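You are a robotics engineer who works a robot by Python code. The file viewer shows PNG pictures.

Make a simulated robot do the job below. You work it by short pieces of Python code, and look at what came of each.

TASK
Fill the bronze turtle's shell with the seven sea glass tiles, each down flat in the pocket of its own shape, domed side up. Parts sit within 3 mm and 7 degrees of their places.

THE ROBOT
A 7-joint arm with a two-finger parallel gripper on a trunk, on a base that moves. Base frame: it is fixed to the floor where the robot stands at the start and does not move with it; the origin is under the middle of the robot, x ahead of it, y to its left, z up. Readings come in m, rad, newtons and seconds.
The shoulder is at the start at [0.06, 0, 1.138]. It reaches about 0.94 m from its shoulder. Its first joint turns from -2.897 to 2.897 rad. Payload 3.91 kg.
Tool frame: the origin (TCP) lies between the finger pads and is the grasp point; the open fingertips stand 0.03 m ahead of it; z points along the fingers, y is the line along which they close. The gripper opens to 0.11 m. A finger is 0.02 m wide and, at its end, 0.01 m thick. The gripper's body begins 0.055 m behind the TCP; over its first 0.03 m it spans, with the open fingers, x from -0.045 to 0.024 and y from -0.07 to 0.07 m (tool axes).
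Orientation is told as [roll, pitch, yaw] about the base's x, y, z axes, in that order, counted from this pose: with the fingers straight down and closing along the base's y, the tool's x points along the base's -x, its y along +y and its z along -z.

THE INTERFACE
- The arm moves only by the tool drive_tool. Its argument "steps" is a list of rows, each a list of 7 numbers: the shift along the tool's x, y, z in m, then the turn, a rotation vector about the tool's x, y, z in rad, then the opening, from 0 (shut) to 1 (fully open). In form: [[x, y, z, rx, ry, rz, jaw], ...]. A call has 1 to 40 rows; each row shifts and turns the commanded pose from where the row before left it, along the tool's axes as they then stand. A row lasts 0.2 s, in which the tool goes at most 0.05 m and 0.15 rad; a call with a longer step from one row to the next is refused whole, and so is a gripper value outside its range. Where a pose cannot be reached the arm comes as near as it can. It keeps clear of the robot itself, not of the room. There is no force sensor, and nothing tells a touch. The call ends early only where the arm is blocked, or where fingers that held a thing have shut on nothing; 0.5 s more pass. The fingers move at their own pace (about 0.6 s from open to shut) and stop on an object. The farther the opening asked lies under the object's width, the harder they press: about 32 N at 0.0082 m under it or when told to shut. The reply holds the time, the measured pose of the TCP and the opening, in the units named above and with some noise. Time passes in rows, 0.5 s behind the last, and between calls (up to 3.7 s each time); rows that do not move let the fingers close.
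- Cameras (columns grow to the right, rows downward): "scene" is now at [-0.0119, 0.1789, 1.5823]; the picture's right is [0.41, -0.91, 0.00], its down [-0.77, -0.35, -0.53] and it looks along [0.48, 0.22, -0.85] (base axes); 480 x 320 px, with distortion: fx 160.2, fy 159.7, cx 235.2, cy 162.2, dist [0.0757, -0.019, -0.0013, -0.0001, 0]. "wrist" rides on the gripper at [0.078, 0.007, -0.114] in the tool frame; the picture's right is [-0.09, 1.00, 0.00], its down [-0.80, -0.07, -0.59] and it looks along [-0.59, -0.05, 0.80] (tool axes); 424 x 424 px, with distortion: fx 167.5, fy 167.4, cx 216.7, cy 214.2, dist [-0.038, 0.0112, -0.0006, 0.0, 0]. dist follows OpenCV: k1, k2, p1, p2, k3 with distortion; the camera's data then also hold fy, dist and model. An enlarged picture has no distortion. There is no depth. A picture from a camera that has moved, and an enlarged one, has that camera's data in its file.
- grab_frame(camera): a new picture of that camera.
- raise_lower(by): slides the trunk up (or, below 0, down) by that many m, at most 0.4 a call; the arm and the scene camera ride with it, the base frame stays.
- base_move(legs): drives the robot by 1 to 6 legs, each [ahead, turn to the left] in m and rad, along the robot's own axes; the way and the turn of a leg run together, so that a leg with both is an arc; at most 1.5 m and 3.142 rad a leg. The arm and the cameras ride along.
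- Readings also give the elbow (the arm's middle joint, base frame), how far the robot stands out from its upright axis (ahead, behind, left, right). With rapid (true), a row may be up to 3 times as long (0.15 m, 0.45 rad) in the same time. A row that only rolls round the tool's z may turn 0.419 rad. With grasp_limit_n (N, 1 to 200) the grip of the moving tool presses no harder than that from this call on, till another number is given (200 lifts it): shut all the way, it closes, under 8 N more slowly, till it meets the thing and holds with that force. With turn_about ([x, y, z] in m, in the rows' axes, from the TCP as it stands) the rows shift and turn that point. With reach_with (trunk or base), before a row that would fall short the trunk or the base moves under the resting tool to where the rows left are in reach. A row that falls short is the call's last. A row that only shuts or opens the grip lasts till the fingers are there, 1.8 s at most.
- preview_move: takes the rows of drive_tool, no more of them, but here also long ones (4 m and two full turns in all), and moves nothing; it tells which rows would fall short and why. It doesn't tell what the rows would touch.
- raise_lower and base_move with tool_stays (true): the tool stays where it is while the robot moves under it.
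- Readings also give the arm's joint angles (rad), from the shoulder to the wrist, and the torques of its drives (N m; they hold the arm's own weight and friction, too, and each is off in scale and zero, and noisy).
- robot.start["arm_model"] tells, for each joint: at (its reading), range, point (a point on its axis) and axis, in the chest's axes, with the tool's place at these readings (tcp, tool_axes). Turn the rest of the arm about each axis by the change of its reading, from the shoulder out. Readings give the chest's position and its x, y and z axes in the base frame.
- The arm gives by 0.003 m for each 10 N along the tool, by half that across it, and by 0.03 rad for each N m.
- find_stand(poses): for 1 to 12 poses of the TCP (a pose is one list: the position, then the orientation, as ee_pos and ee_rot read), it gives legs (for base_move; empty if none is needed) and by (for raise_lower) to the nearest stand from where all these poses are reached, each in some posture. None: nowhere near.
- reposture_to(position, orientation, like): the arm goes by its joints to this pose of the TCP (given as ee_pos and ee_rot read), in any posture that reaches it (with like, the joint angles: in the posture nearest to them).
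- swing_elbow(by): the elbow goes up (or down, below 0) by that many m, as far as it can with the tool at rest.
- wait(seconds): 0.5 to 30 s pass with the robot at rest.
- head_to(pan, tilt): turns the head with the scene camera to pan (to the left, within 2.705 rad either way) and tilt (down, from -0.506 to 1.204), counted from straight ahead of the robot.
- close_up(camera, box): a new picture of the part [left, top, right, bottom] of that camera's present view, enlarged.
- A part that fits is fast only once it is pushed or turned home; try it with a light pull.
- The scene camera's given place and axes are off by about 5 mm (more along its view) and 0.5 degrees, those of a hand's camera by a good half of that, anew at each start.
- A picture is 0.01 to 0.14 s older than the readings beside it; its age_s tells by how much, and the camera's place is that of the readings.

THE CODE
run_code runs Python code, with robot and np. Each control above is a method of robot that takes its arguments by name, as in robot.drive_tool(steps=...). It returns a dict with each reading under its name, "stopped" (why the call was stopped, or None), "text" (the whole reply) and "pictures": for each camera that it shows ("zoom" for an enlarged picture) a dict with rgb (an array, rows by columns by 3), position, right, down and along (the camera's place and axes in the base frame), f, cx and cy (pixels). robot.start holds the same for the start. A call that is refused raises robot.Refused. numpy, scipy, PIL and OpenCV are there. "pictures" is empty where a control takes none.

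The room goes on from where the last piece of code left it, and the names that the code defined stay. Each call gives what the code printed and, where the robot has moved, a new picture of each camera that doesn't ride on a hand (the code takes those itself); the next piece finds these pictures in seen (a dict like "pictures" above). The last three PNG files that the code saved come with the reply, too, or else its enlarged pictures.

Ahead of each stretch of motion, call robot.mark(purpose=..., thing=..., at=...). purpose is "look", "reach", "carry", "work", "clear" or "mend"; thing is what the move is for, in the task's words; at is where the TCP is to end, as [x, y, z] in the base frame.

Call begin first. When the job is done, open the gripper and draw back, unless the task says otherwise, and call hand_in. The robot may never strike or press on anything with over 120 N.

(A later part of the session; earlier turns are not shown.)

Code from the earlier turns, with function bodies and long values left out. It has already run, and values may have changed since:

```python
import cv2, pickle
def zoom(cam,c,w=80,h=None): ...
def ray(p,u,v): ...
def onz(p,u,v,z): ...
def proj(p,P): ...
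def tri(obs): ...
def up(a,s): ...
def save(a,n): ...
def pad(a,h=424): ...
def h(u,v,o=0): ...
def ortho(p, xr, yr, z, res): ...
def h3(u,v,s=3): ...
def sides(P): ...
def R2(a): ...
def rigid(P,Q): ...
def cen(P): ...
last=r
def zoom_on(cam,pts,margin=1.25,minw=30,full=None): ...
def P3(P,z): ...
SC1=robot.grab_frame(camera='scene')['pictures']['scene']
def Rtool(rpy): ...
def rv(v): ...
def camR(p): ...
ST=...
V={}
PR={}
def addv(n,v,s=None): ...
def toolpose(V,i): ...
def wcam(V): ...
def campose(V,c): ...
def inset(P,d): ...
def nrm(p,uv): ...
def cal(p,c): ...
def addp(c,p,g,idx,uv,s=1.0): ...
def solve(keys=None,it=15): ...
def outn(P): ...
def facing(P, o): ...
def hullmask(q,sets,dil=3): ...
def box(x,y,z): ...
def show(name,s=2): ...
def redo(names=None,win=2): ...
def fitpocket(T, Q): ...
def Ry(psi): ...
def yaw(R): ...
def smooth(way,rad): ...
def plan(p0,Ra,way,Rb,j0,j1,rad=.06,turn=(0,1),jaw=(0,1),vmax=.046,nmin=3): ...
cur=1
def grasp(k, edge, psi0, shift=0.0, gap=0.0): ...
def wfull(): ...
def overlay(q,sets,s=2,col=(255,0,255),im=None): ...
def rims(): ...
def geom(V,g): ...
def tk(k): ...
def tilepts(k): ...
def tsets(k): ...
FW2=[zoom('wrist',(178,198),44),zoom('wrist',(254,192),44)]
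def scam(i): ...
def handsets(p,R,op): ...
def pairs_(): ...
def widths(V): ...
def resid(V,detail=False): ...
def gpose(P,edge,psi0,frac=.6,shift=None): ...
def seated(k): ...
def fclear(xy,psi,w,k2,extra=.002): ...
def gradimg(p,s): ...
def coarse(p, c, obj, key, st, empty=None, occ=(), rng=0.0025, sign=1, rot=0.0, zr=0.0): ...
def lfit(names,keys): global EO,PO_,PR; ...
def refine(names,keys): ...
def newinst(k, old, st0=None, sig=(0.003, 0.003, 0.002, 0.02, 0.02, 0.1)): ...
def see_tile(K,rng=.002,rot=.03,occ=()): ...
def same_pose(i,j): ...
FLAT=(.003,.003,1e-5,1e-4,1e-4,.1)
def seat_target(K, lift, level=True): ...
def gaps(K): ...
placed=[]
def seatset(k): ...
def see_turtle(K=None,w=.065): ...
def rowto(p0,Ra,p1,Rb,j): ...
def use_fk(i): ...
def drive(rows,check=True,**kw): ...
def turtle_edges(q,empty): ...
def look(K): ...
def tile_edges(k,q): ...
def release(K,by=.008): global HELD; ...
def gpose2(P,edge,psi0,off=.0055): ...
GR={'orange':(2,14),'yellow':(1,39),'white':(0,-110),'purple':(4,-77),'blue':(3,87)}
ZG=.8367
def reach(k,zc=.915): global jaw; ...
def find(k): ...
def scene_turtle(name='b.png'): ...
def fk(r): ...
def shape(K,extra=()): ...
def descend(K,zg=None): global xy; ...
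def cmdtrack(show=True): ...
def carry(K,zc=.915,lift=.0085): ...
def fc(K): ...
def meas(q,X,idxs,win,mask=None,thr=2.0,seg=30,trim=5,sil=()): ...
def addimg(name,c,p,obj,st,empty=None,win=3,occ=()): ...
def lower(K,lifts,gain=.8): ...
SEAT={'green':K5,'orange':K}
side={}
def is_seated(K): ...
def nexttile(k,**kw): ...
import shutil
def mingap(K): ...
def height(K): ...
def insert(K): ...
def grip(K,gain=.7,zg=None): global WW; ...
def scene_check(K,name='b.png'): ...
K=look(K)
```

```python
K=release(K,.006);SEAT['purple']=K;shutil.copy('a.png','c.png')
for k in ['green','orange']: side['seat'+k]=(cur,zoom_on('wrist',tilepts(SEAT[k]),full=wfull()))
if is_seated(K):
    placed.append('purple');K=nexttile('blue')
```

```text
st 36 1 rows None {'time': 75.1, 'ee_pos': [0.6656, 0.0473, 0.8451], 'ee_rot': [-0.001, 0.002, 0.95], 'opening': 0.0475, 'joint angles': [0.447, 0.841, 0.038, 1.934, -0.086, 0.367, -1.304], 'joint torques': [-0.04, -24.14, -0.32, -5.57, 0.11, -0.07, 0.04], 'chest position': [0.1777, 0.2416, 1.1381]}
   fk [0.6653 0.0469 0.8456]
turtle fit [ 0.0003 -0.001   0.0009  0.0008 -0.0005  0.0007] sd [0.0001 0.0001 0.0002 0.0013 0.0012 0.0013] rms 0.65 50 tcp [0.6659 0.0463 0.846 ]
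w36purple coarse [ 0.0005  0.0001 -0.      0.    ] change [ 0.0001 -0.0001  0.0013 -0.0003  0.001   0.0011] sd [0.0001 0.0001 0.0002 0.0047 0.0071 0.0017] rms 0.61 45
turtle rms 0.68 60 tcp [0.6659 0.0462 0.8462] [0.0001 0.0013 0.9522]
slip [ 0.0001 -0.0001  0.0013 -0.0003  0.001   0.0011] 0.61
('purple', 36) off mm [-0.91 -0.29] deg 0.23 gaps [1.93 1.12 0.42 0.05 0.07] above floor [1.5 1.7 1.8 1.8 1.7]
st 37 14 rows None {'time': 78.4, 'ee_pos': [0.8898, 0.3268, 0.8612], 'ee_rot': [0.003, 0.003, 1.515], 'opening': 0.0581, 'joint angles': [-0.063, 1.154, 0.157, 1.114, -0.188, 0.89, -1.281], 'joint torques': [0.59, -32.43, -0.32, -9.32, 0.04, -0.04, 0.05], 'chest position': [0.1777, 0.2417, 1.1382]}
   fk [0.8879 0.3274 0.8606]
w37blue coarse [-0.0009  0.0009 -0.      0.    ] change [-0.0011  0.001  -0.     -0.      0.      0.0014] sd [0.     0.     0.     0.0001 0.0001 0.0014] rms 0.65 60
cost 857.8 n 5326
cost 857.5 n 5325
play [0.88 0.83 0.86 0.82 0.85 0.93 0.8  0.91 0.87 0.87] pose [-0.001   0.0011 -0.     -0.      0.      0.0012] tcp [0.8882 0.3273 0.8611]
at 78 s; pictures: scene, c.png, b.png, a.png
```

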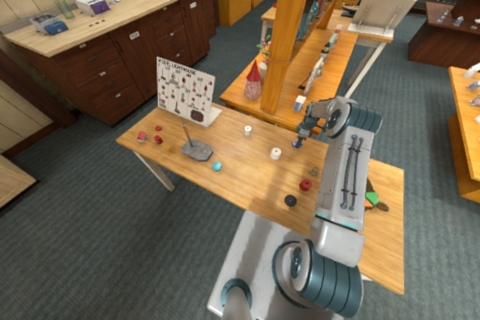

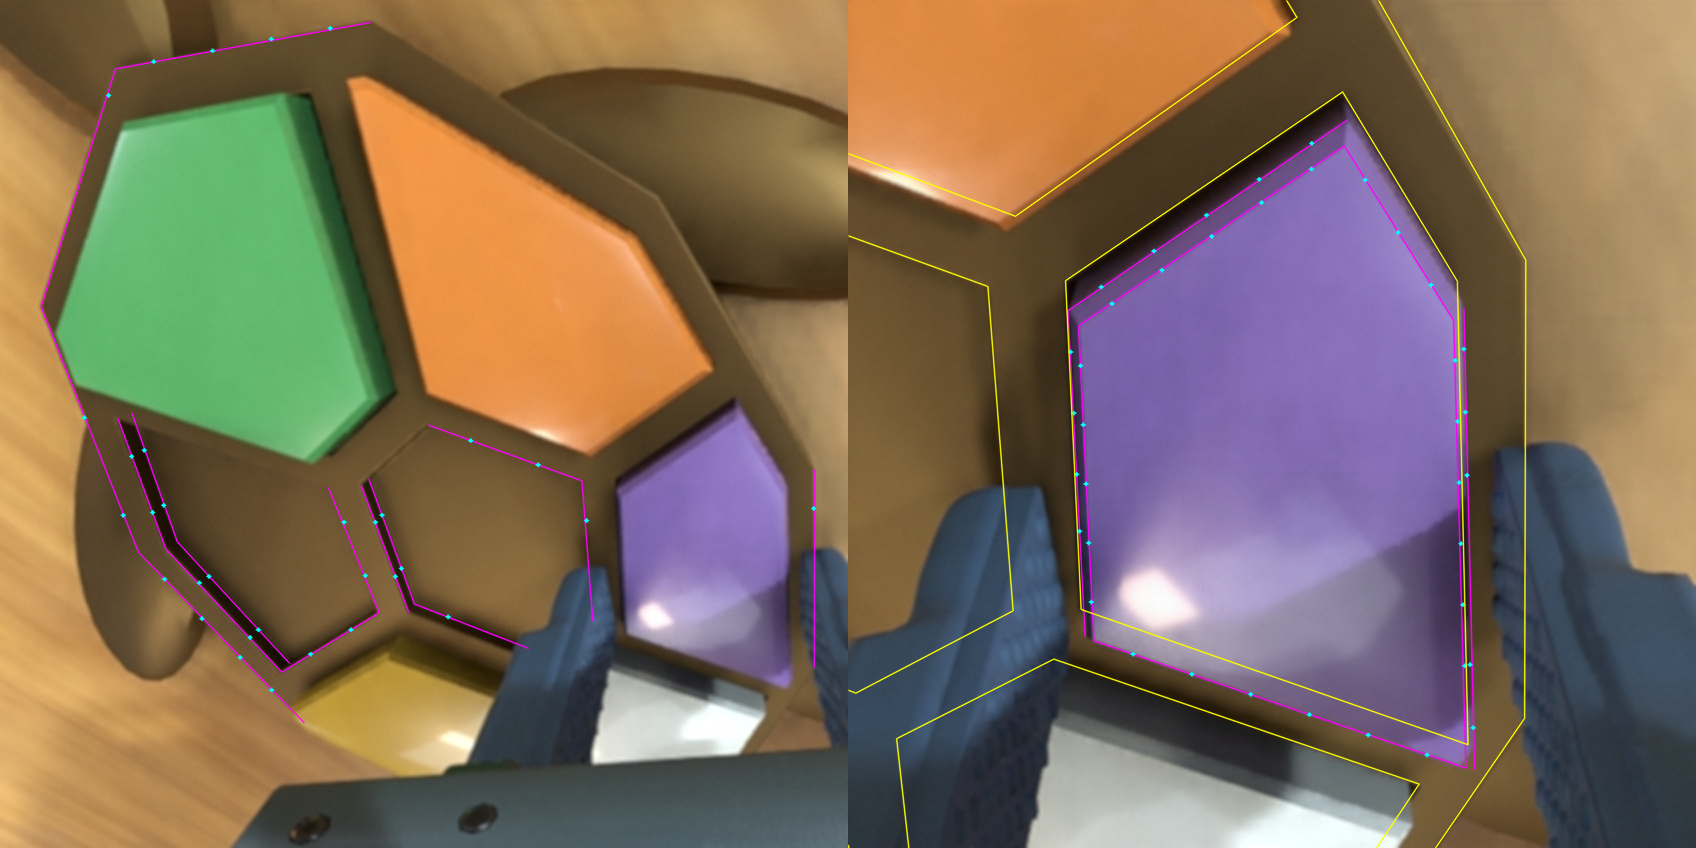

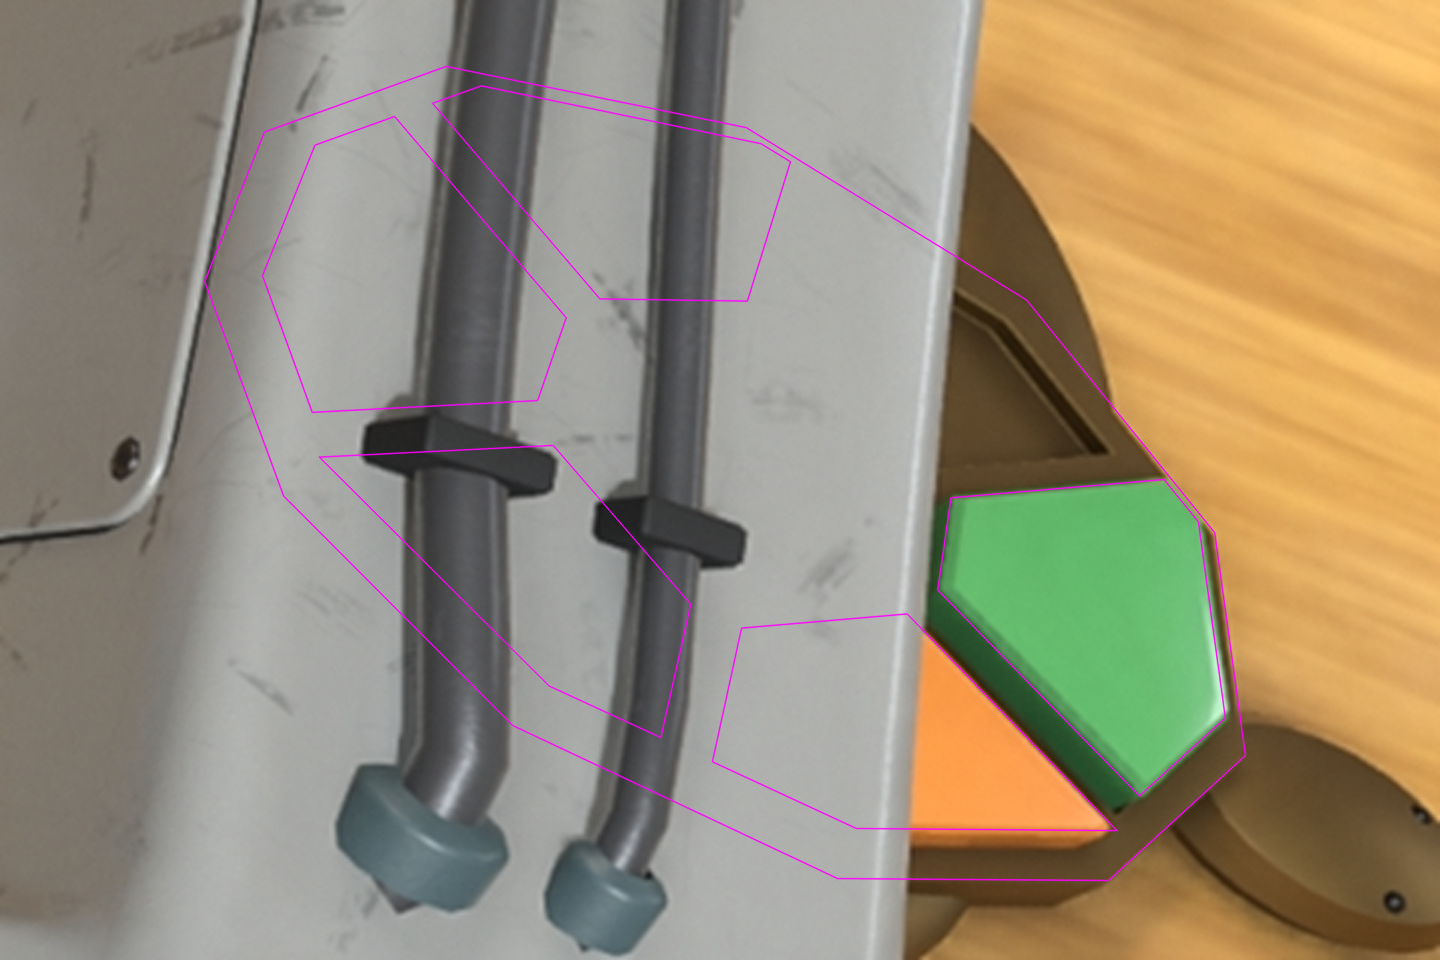

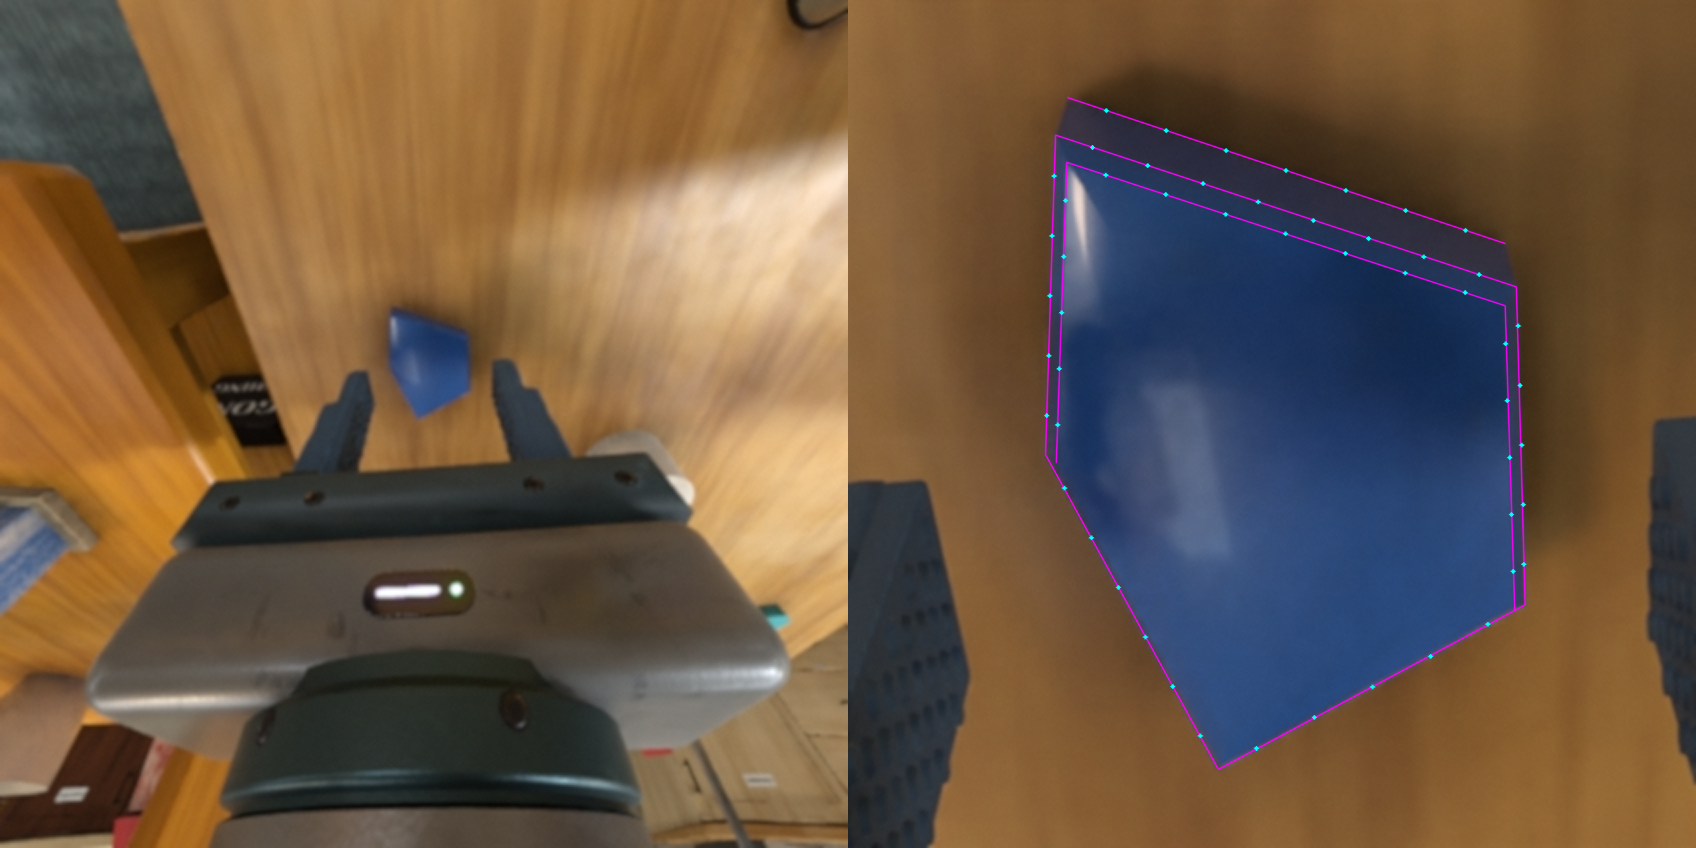

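```python
descend(K);K=grip(K)
if WW-.002<last['opening']<WW+.0001:
    carry(K,lift=.009);K=look(K);fc(K);scene_check(K,'c.png')
```

```text
[0.8894 0.3272] 86.78038319644062 0.043914521180523705
st 38 3 rows None {'time': 79.5, 'ee_pos': [0.8907, 0.3261, 0.8362], 'ee_rot': [-0.007, -0.001, 1.516], 'opening': 0.0581, 'joint angles': [-0.061, 1.201, 0.155, 1.094, -0.194, 0.853, -1.283], 'joint torques': [0.27, -32.27, 0.35, -8.92, -0.03, -0.07, 0.05], 'chest position': [0.1779, 0.2418, 1.1382]}
   fk [0.8902 0.3252 0.8355]
rms (np.float64(0.46340789522981607), 61)
cost 862.5 n 5386
cost 862.5 n 5386
play [0.88 0.83 0.89 0.8  0.88 0.93 0.8  0.93 0.86 0.89] pose [-0.0009  0.0007 -0.     -0.      0.      0.0017] tcp [0.8902 0.3257 0.8362]
trim [-0.  0.  0.] w 0.043935745704512544
st 39 1 rows None {'time': 80.6, 'ee_pos': [0.8908, 0.3275, 0.837], 'ee_rot': [-0.007, -0.001, 1.516], 'opening': 0.0436, 'joint angles': [-0.061, 1.199, 0.155, 1.093, -0.194, 0.855, -1.281], 'joint torques': [0.39, -31.21, 0.82, -9.41, 0.13, 0.02, -0.02], 'chest position': [0.1777, 0.2417, 1.1382]}
   fk [0.8908 0.3252 0.8371]
w39blue coarse [ 0.0017 -0.     -0.      0.    ] change [ 0.0017 -0.      0.      0.      0.     -0.0009] sd [0.     0.     0.     0.0001 0.0001 0.0014] rms 0.65 48
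(np.float64(0.389512049366339), 53) tcp [0.8907 0.3256 0.8373]
target [ 0.7405 -0.0342  0.8561] 52.069837961246215
st 40 19 rows None {'time': 84.7, 'ee_pos': [0.7425, -0.0337, 0.8559], 'ee_rot': [-0.006, 0.002, 0.915], 'opening': 0.0436, 'joint angles': [0.518, 0.974, 0.044, 1.536, -0.066, 0.628, -1.367], 'joint torques': [0.11, -27.82, -0.41, -8.28, 0.04, 0.0, 0.05], 'chest position': [0.1788, 0.2424, 1.138]}
   fk [ 0.7417 -0.0334  0.8558]
turtle fit [-0.0003 -0.0006 -0.0004  0.0012 -0.0001  0.0008] sd [0.0001 0.0001 0.0002 0.0014 0.0014 0.0012] rms 0.86 44 tcp [ 0.7422 -0.0343  0.8555]
w40blue coarse [ 0.0001  0.0001 -0.      0.    ] change [-0.0001 -0.      0.0004  0.0041 -0.0017  0.0009] sd [0.0001 0.0001 0.0002 0.0045 0.0033 0.0017] rms 0.46 48
turtle rms 0.91 63 tcp [ 0.7422 -0.0343  0.8552] [-0.0046  0.0013  0.9168]
slip [-0.0001 -0.      0.0004  0.004  -0.0017  0.0008] 0.46
('blue', 40) off mm [ 1.51 -0.08] deg 0.51 gaps [-0.6  -0.5   2.09  1.95  0.49] above floor [8.6 8.4 8.4 8.6 8.7]
finger room {'green': 11.7, 'orange': 30.8, 'yellow': 17.2, 'white': 42.4, 'purple': 53.0} seat z 0.8467
at 85 s; pictures: scene, b.png, a.png, c.png
```

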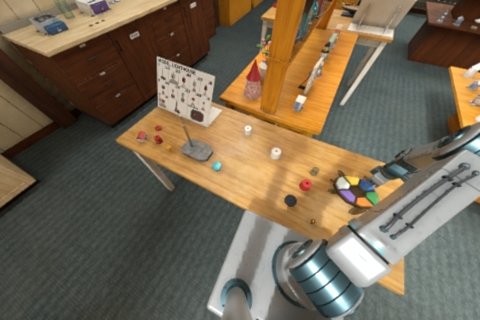

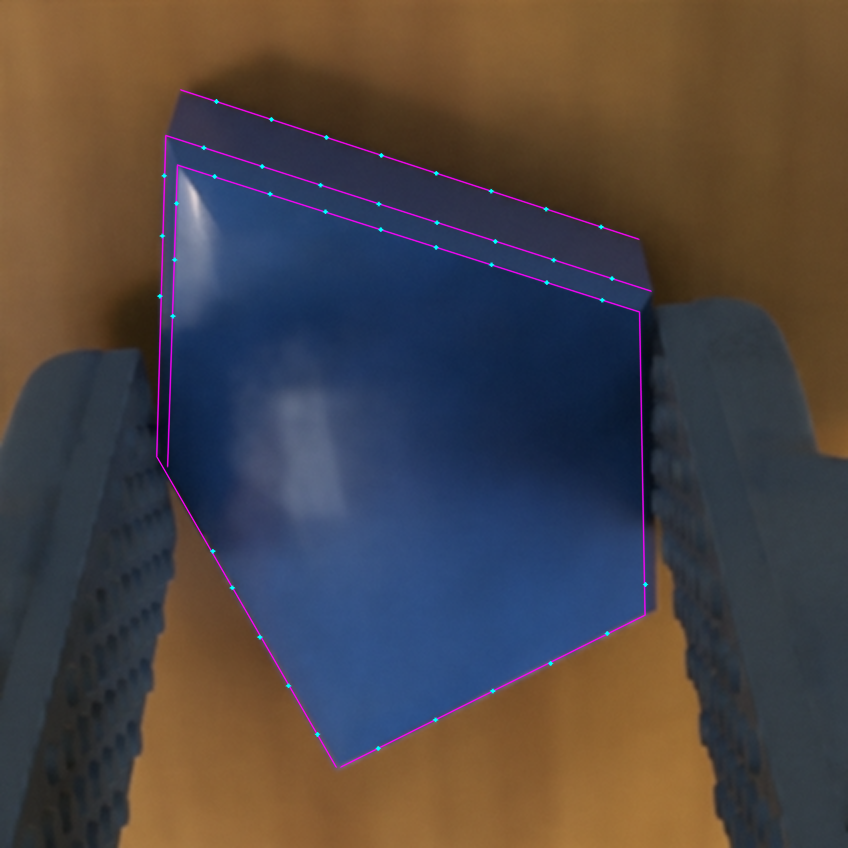

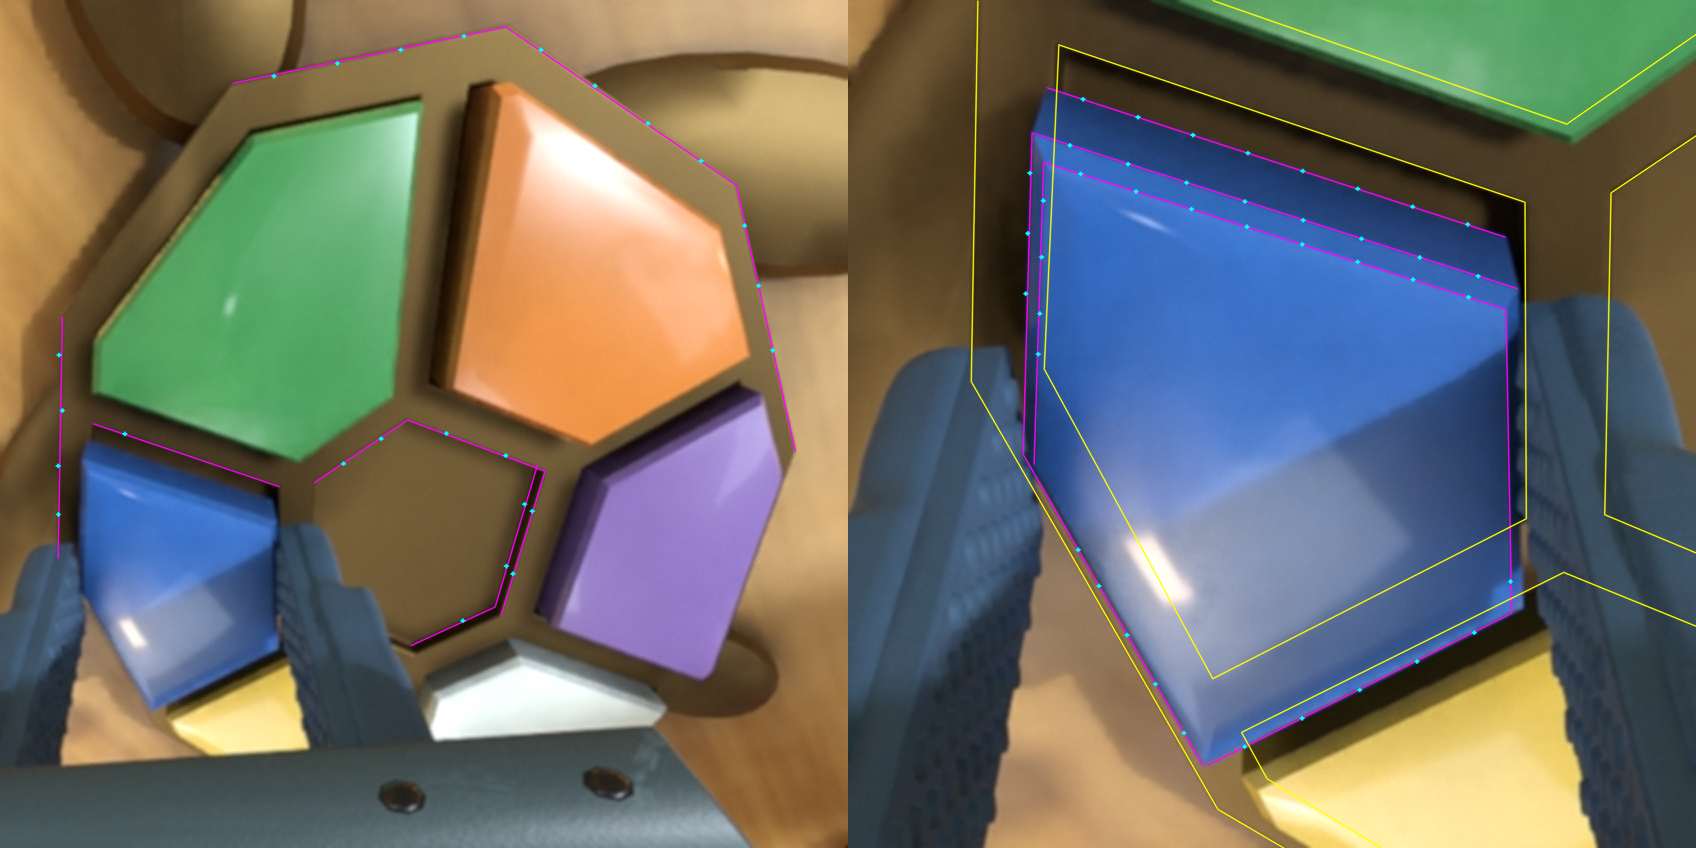

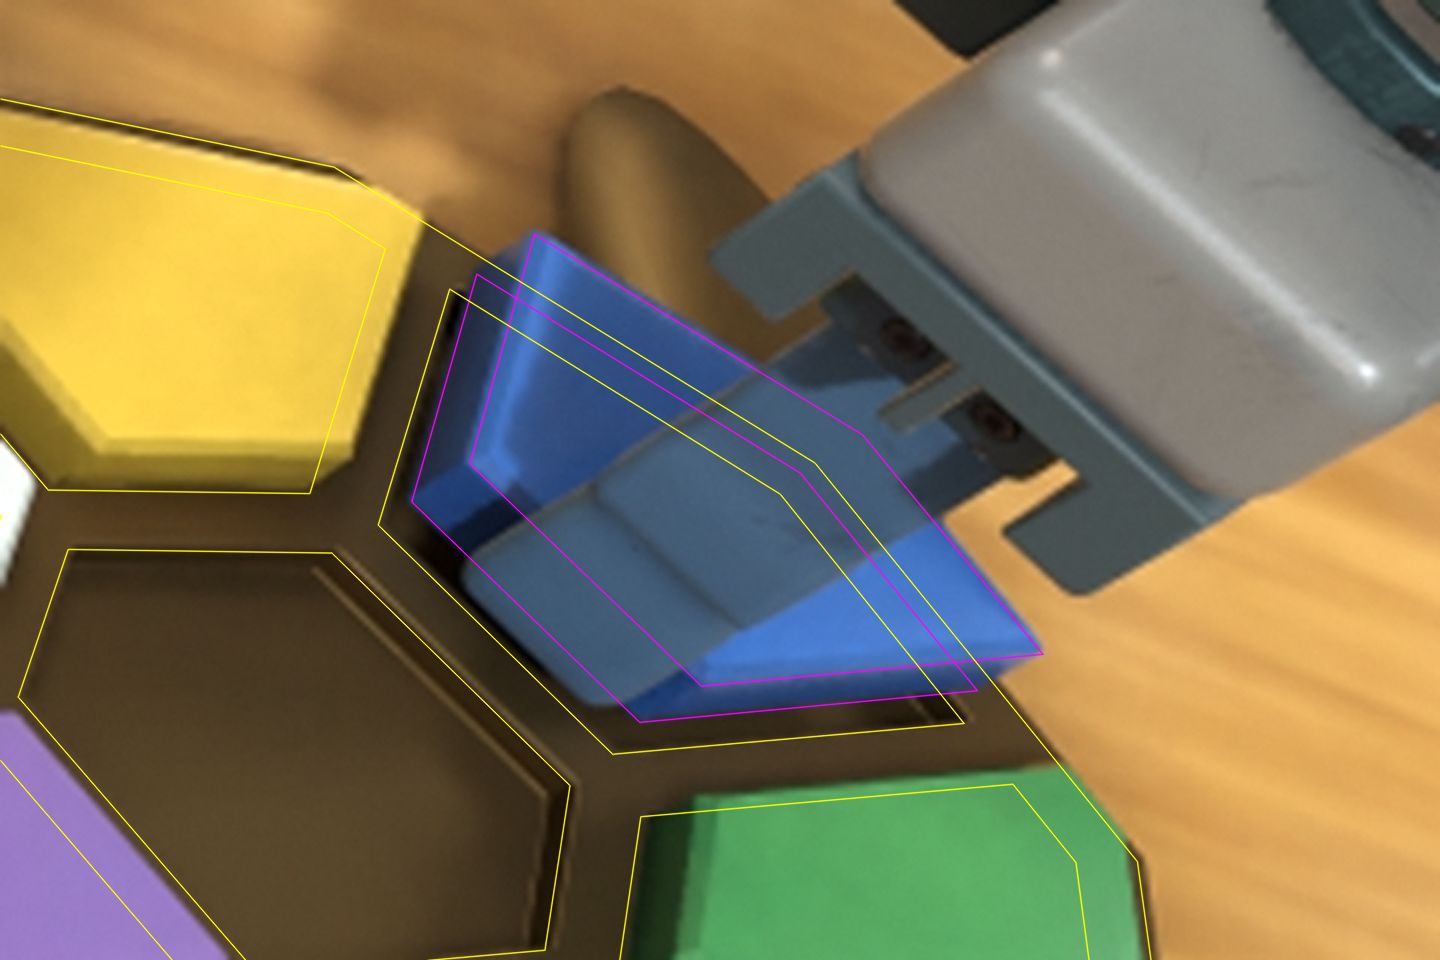

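```python
for k in ['green','orange','purple']: side['seat2'+k]=(cur,zoom_on('wrist',tilepts(SEAT[k]),full=wfull()))
lower(K,[.0073,.0062]);K=look(K)
if mingap(K)>0: K=insert(K)
scene_check(K)
```

```text
st 41 2 rows None {'time': 85.6, 'ee_pos': [0.7416, -0.0339, 0.8541], 'ee_rot': [-0.005, 0.003, 0.905], 'opening': 0.0436, 'joint angles': [0.517, 0.977, 0.042, 1.536, -0.065, 0.625, -1.36], 'joint torques': [0.5, -28.62, -0.36, -7.6, -0.05, -0.07, -0.01], 'chest position': [0.1789, 0.2424, 1.138]}
   fk [ 0.7413 -0.0336  0.854 ]
aim [ 0.741  -0.0342  0.8529]
turtle fit [ 0.0002 -0.0003 -0.0006  0.0009 -0.0006  0.0022] sd [0.0001 0.0001 0.0002 0.0014 0.0014 0.0013] rms 0.84 41 tcp [ 0.7418 -0.0342  0.8535]
w41blue coarse [ 0.0001  0.0001 -0.      0.    ] change [-0.     -0.      0.0001 -0.0008 -0.     -0.0002] sd [0.0001 0.0001 0.0002 0.0046 0.0032 0.0017] rms 0.41 48
turtle rms 0.92 56 tcp [ 0.7418 -0.0342  0.8533] [-0.0043  0.0017  0.9067]
slip [-0.     -0.      0.0001 -0.0008 -0.     -0.0002] 0.41
('blue', 41) off mm [ 1.01 -0.14] deg -0.09 gaps [-0.16  0.07  1.67  1.66  0.81] above floor [6.7 6.6 6.6 6.7 6.8]
at 86 s; pictures: scene, a.png, b.png
```

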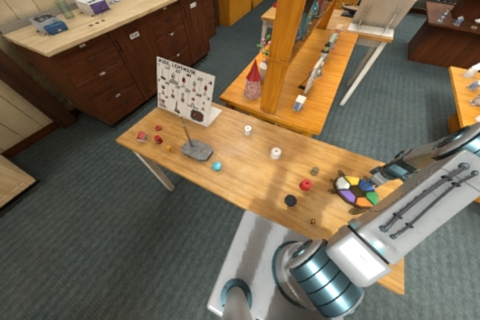

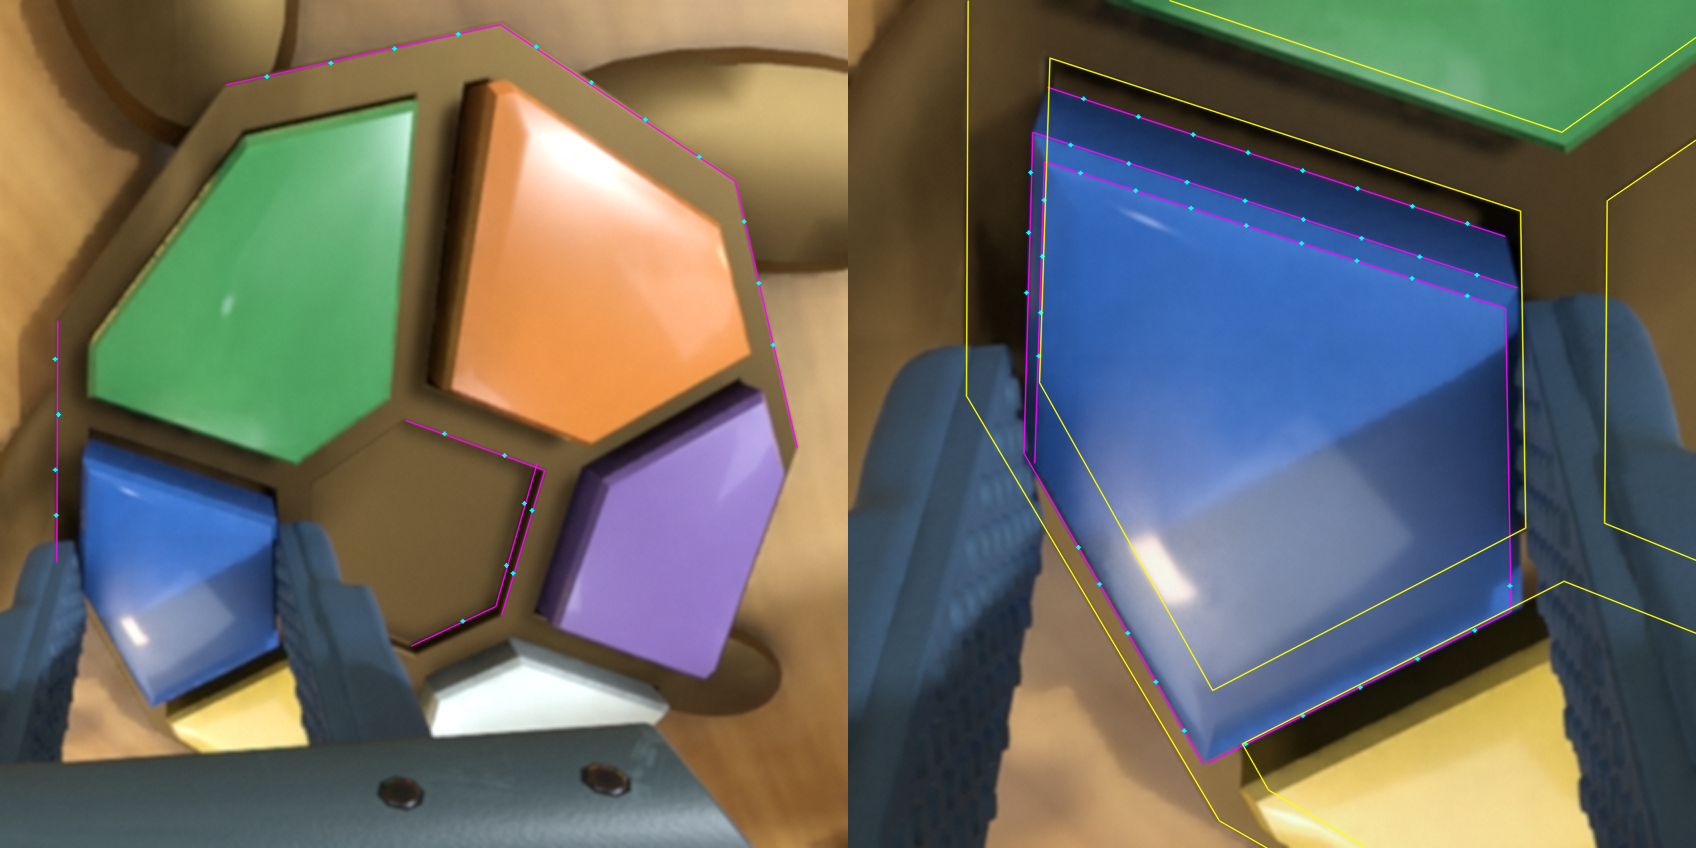

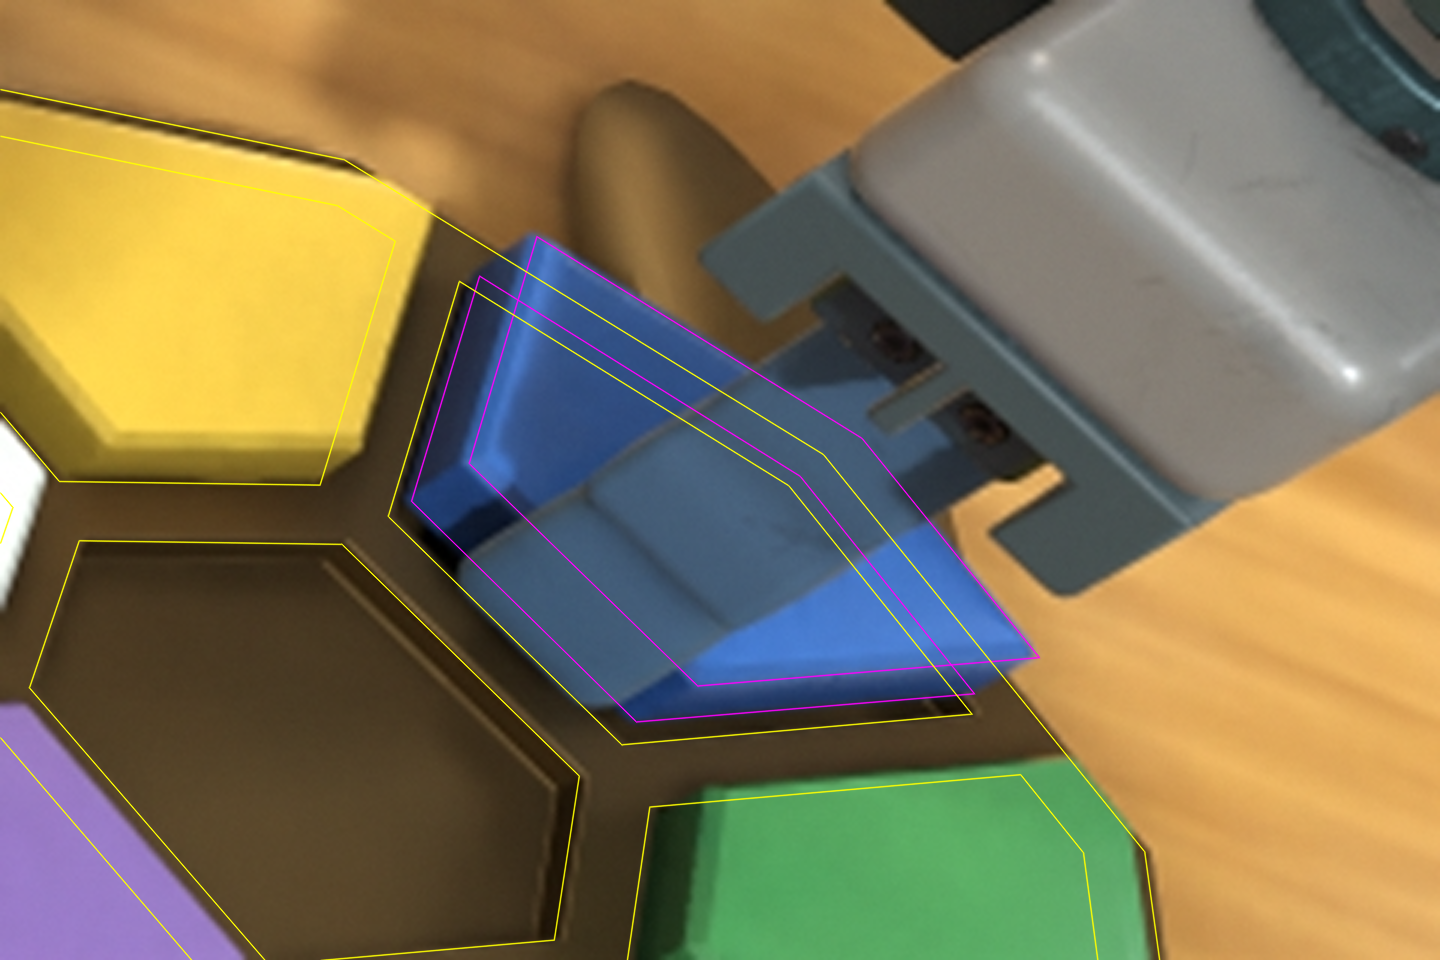

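```python
lower(K,[.006,.005,.0035,.0019,.0007],gain=1.0);K=look(K);scene_check(K)
```

```text
st 42 5 rows None {'time': 86.9, 'ee_pos': [0.7411, -0.0334, 0.8487], 'ee_rot': [-0.004, 0.002, 0.907], 'opening': 0.0436, 'joint angles': [0.517, 0.986, 0.042, 1.534, -0.065, 0.62, -1.36], 'joint torques': [0.72, -29.9, -0.17, -7.91, 0.19, -0.09, 0.02], 'chest position': [0.1788, 0.2424, 1.138]}
   fk [ 0.7408 -0.0332  0.8493]
aim [ 0.7408 -0.0341  0.8473]
turtle fit [ 0.0002 -0.0005 -0.0002  0.001   0.0002  0.0006] sd [0.0001 0.0001 0.0001 0.0014 0.0014 0.0013] rms 0.87 41 tcp [ 0.7413 -0.0339  0.8485]
w42blue coarse [ 0.0001  0.0001 -0.      0.    ] change [ 0.      0.     -0.     -0.0011 -0.0007 -0.0004] sd [0.0001 0.0001 0.0002 0.0051 0.0041 0.0018] rms 0.36 40
turtle rms 0.94 51 tcp [ 0.7413 -0.034   0.8486] [-0.0029  0.0016  0.9077]
slip [ 0.      0.     -0.     -0.0011 -0.0007 -0.0004] 0.36
('blue', 42) off mm [0.52 0.14] deg -0.05 gaps [0.41 0.59 1.39 1.12 0.63] above floor [1.9 1.8 1.8 2.  2. ]
at 87 s; pictures: scene, a.png, b.png
```

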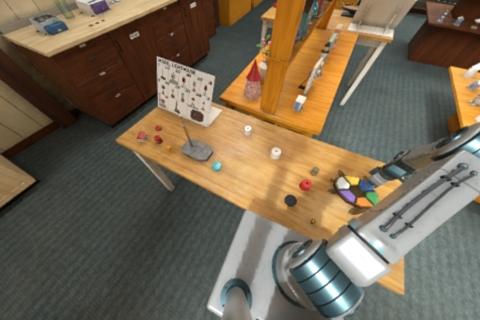

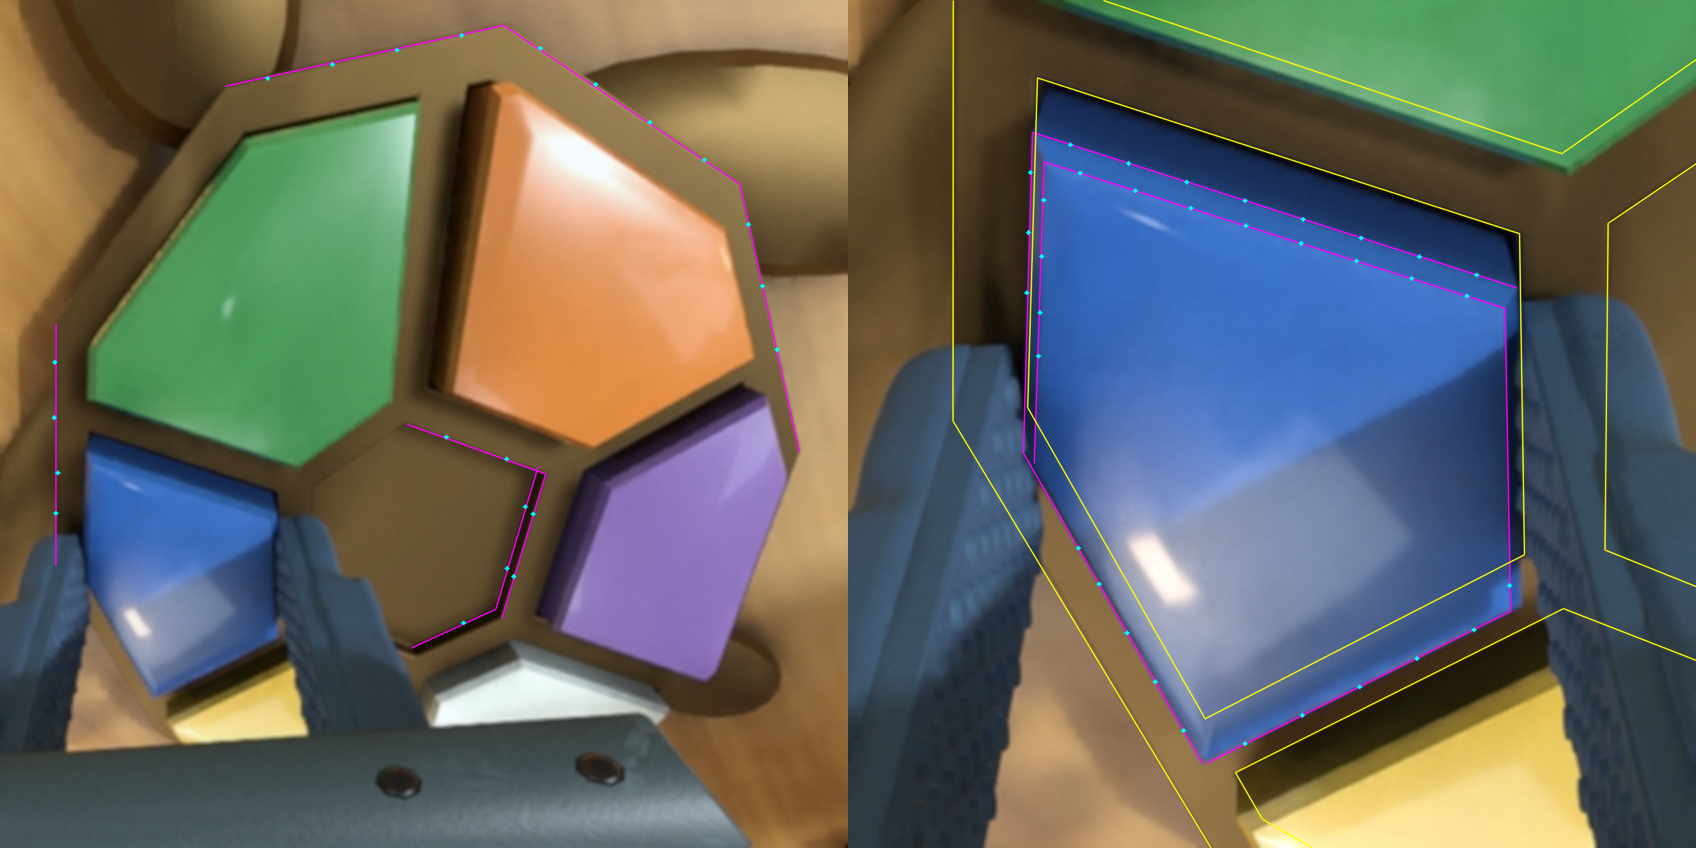

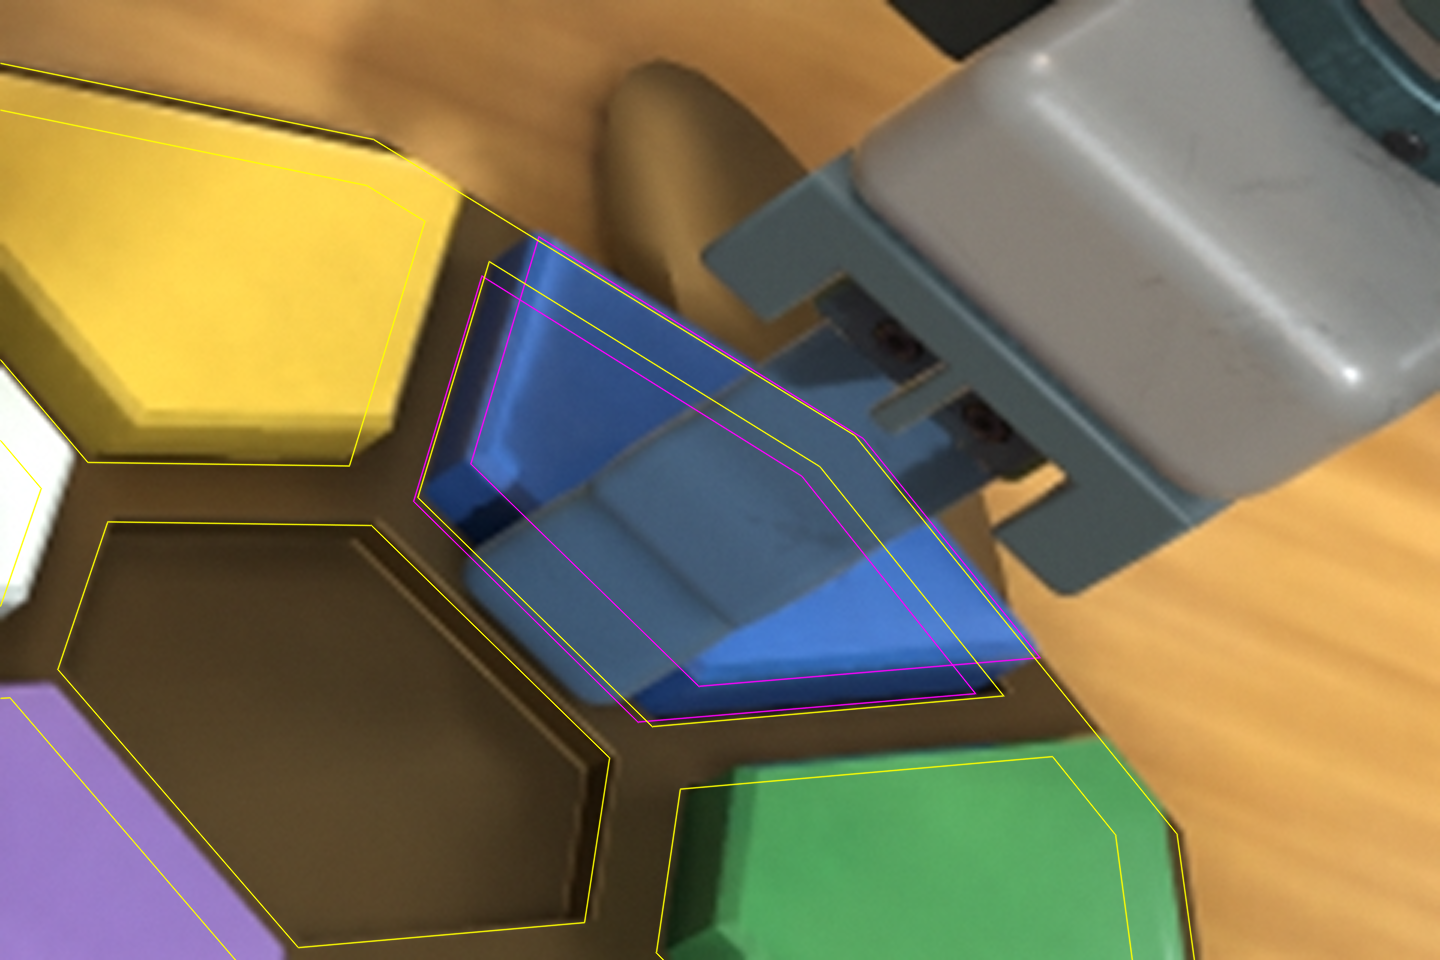

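```python
K=release(K,.006);SEAT['blue']=K;placed.append('blue')
t,Rc=wcam(V)
def intool(p):
    q=dict(p);q.update(position=t,right=Rc[:,0],down=Rc[:,1],along=Rc[:,2]);return q
ims=[]
for p,s in zip(FW2,(-1,1)):
    q=intool(p);ys=s*(.0336+np.arange(-.003,.02,.00004));zs=np.arange(.0,.036,.00004);Z,Y=np.meshgrid(zs,ys,indexing='ij')
    uv=proj(q,np.stack([np.full(Z.size,.0096),Y.ravel(),Z.ravel()],1)).astype(np.float32)
    im=cv2.remap(q['rgb'],uv[:,0].reshape(Z.shape),uv[:,1].reshape(Z.shape),cv2.INTER_CUBIC)
    cv2.rectangle(im,(75,0),(325,750),(255,0,255),1);ims.append(im)
save(np.hstack(ims),'b.png')
P=seated('teal')
for e in range(6):
    for sh in (None,0.):
        xy,psi,w,i=gpose(P,e,0,shift=sh) if sh is not None else gpose2(P,e,0)
        print(e,round(np.degrees(psi),1),round(w*1000,1),{a:float(b) for a,b in i.items()},{k2:round(fclear(xy,psi,w,k2,0),1) for k2 in placed if fclear(xy,psi,w,k2,0)<3})
```

```text
st 43 1 rows None {'time': 87.5, 'ee_pos': [0.7413, -0.0334, 0.8486], 'ee_rot': [-0.005, 0.002, 0.907], 'opening': 0.0493, 'joint angles': [0.517, 0.986, 0.042, 1.534, -0.065, 0.618, -1.36], 'joint torques': [0.28, -28.47, -0.09, -8.12, 0.05, 0.03, 0.02], 'chest position': [0.1789, 0.2425, 1.138]}
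   fk [ 0.7412 -0.0334  0.8493]
turtle fit [ 0.0001 -0.0006 -0.0001  0.0008  0.0001  0.0001] sd [0.0001 0.0001 0.0002 0.0014 0.0014 0.0013] rms 0.9 41 tcp [ 0.7414 -0.034   0.8485]
w43blue coarse [-0.0002  0.0001 -0.      0.    ] change [-0.0003 -0.0001 -0.     -0.0015 -0.0003 -0.0002] sd [0.0001 0.0001 0.0002 0.0044 0.0041 0.0017] rms 0.53 53
turtle rms 0.88 53 tcp [ 0.7414 -0.034   0.8484] [-0.0045  0.0015  0.9074]
slip [-0.0003 -0.0001 -0.     -0.0015 -0.0003 -0.0001] 0.53
('blue', 43) off mm [0.34 0.04] deg -0.08 gaps [0.53 0.64 1.18 1.03 0.76] above floor [1.7 1.7 1.7 1.7 1.7]
0 -67.5 51.3 {'half': 15.2, 'vertex': -12.0, 'cen': 1.9, 'shift': -6.5} {'orange': -2.1, 'yellow': -0.5}
0 -67.5 51.0 {'half': 15.2, 'vertex': -12.0, 'cen': 1.9, 'shift': 0.0} {'orange': -2.6, 'yellow': -0.5}
1 52.3 49.2 {'half': 16.3, 'vertex': 14.6, 'cen': -1.4, 'shift': 9.1} {'purple': -1.9, 'blue': -0.6}
1 52.3 48.8 {'half': 16.3, 'vertex': 14.6, 'cen': -1.4, 'shift': 0.0} {'purple': -2.3, 'blue': -0.6}
2 -5.6 56.6 {'half': 11.0, 'vertex': 7.6, 'cen': -0.1, 'shift': 3.0} {'green': -0.6, 'white': -1.9, 'purple': 2.7}
2 -5.6 56.6 {'half': 11.0, 'vertex': 7.6, 'cen': -0.1, 'shift': 0.0} {'green': -0.6, 'white': -2.2}
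3 -61.6 51.3 {'half': 16.7, 'vertex': 14.5, 'cen': 0.1, 'shift': 9.0} {'orange': -0.6, 'yellow': -2.0, 'white': 2.8}
3 -61.6 50.8 {'half': 16.7, 'vertex': 14.5, 'cen': 0.1, 'shift': 0.0} {'orange': -0.6, 'yellow': -2.5}
4 47.1 49.1 {'half': 18.2, 'vertex': -15.5, 'cen': -0.0, 'shift': -10.0} {'purple': -0.6, 'blue': -1.9}
4 47.1 48.6 {'half': 18.2, 'vertex': -15.5, 'cen': -0.0, 'shift': 0.0} {'purple': -0.6, 'blue': -2.2}
5 -11.0 56.7 {'half': 10.9, 'vertex': -9.0, 'cen': -0.4, 'shift': -3.8} {'green': -1.9, 'orange': 2.8, 'white': -0.6}
5 -11.0 56.7 {'half': 10.9, 'vertex': -9.0, 'cen': -0.4, 'shift': 0.0} {'green': -2.3, 'white': -0.6}
at 88 s; pictures: scene, a.png, b.png
```

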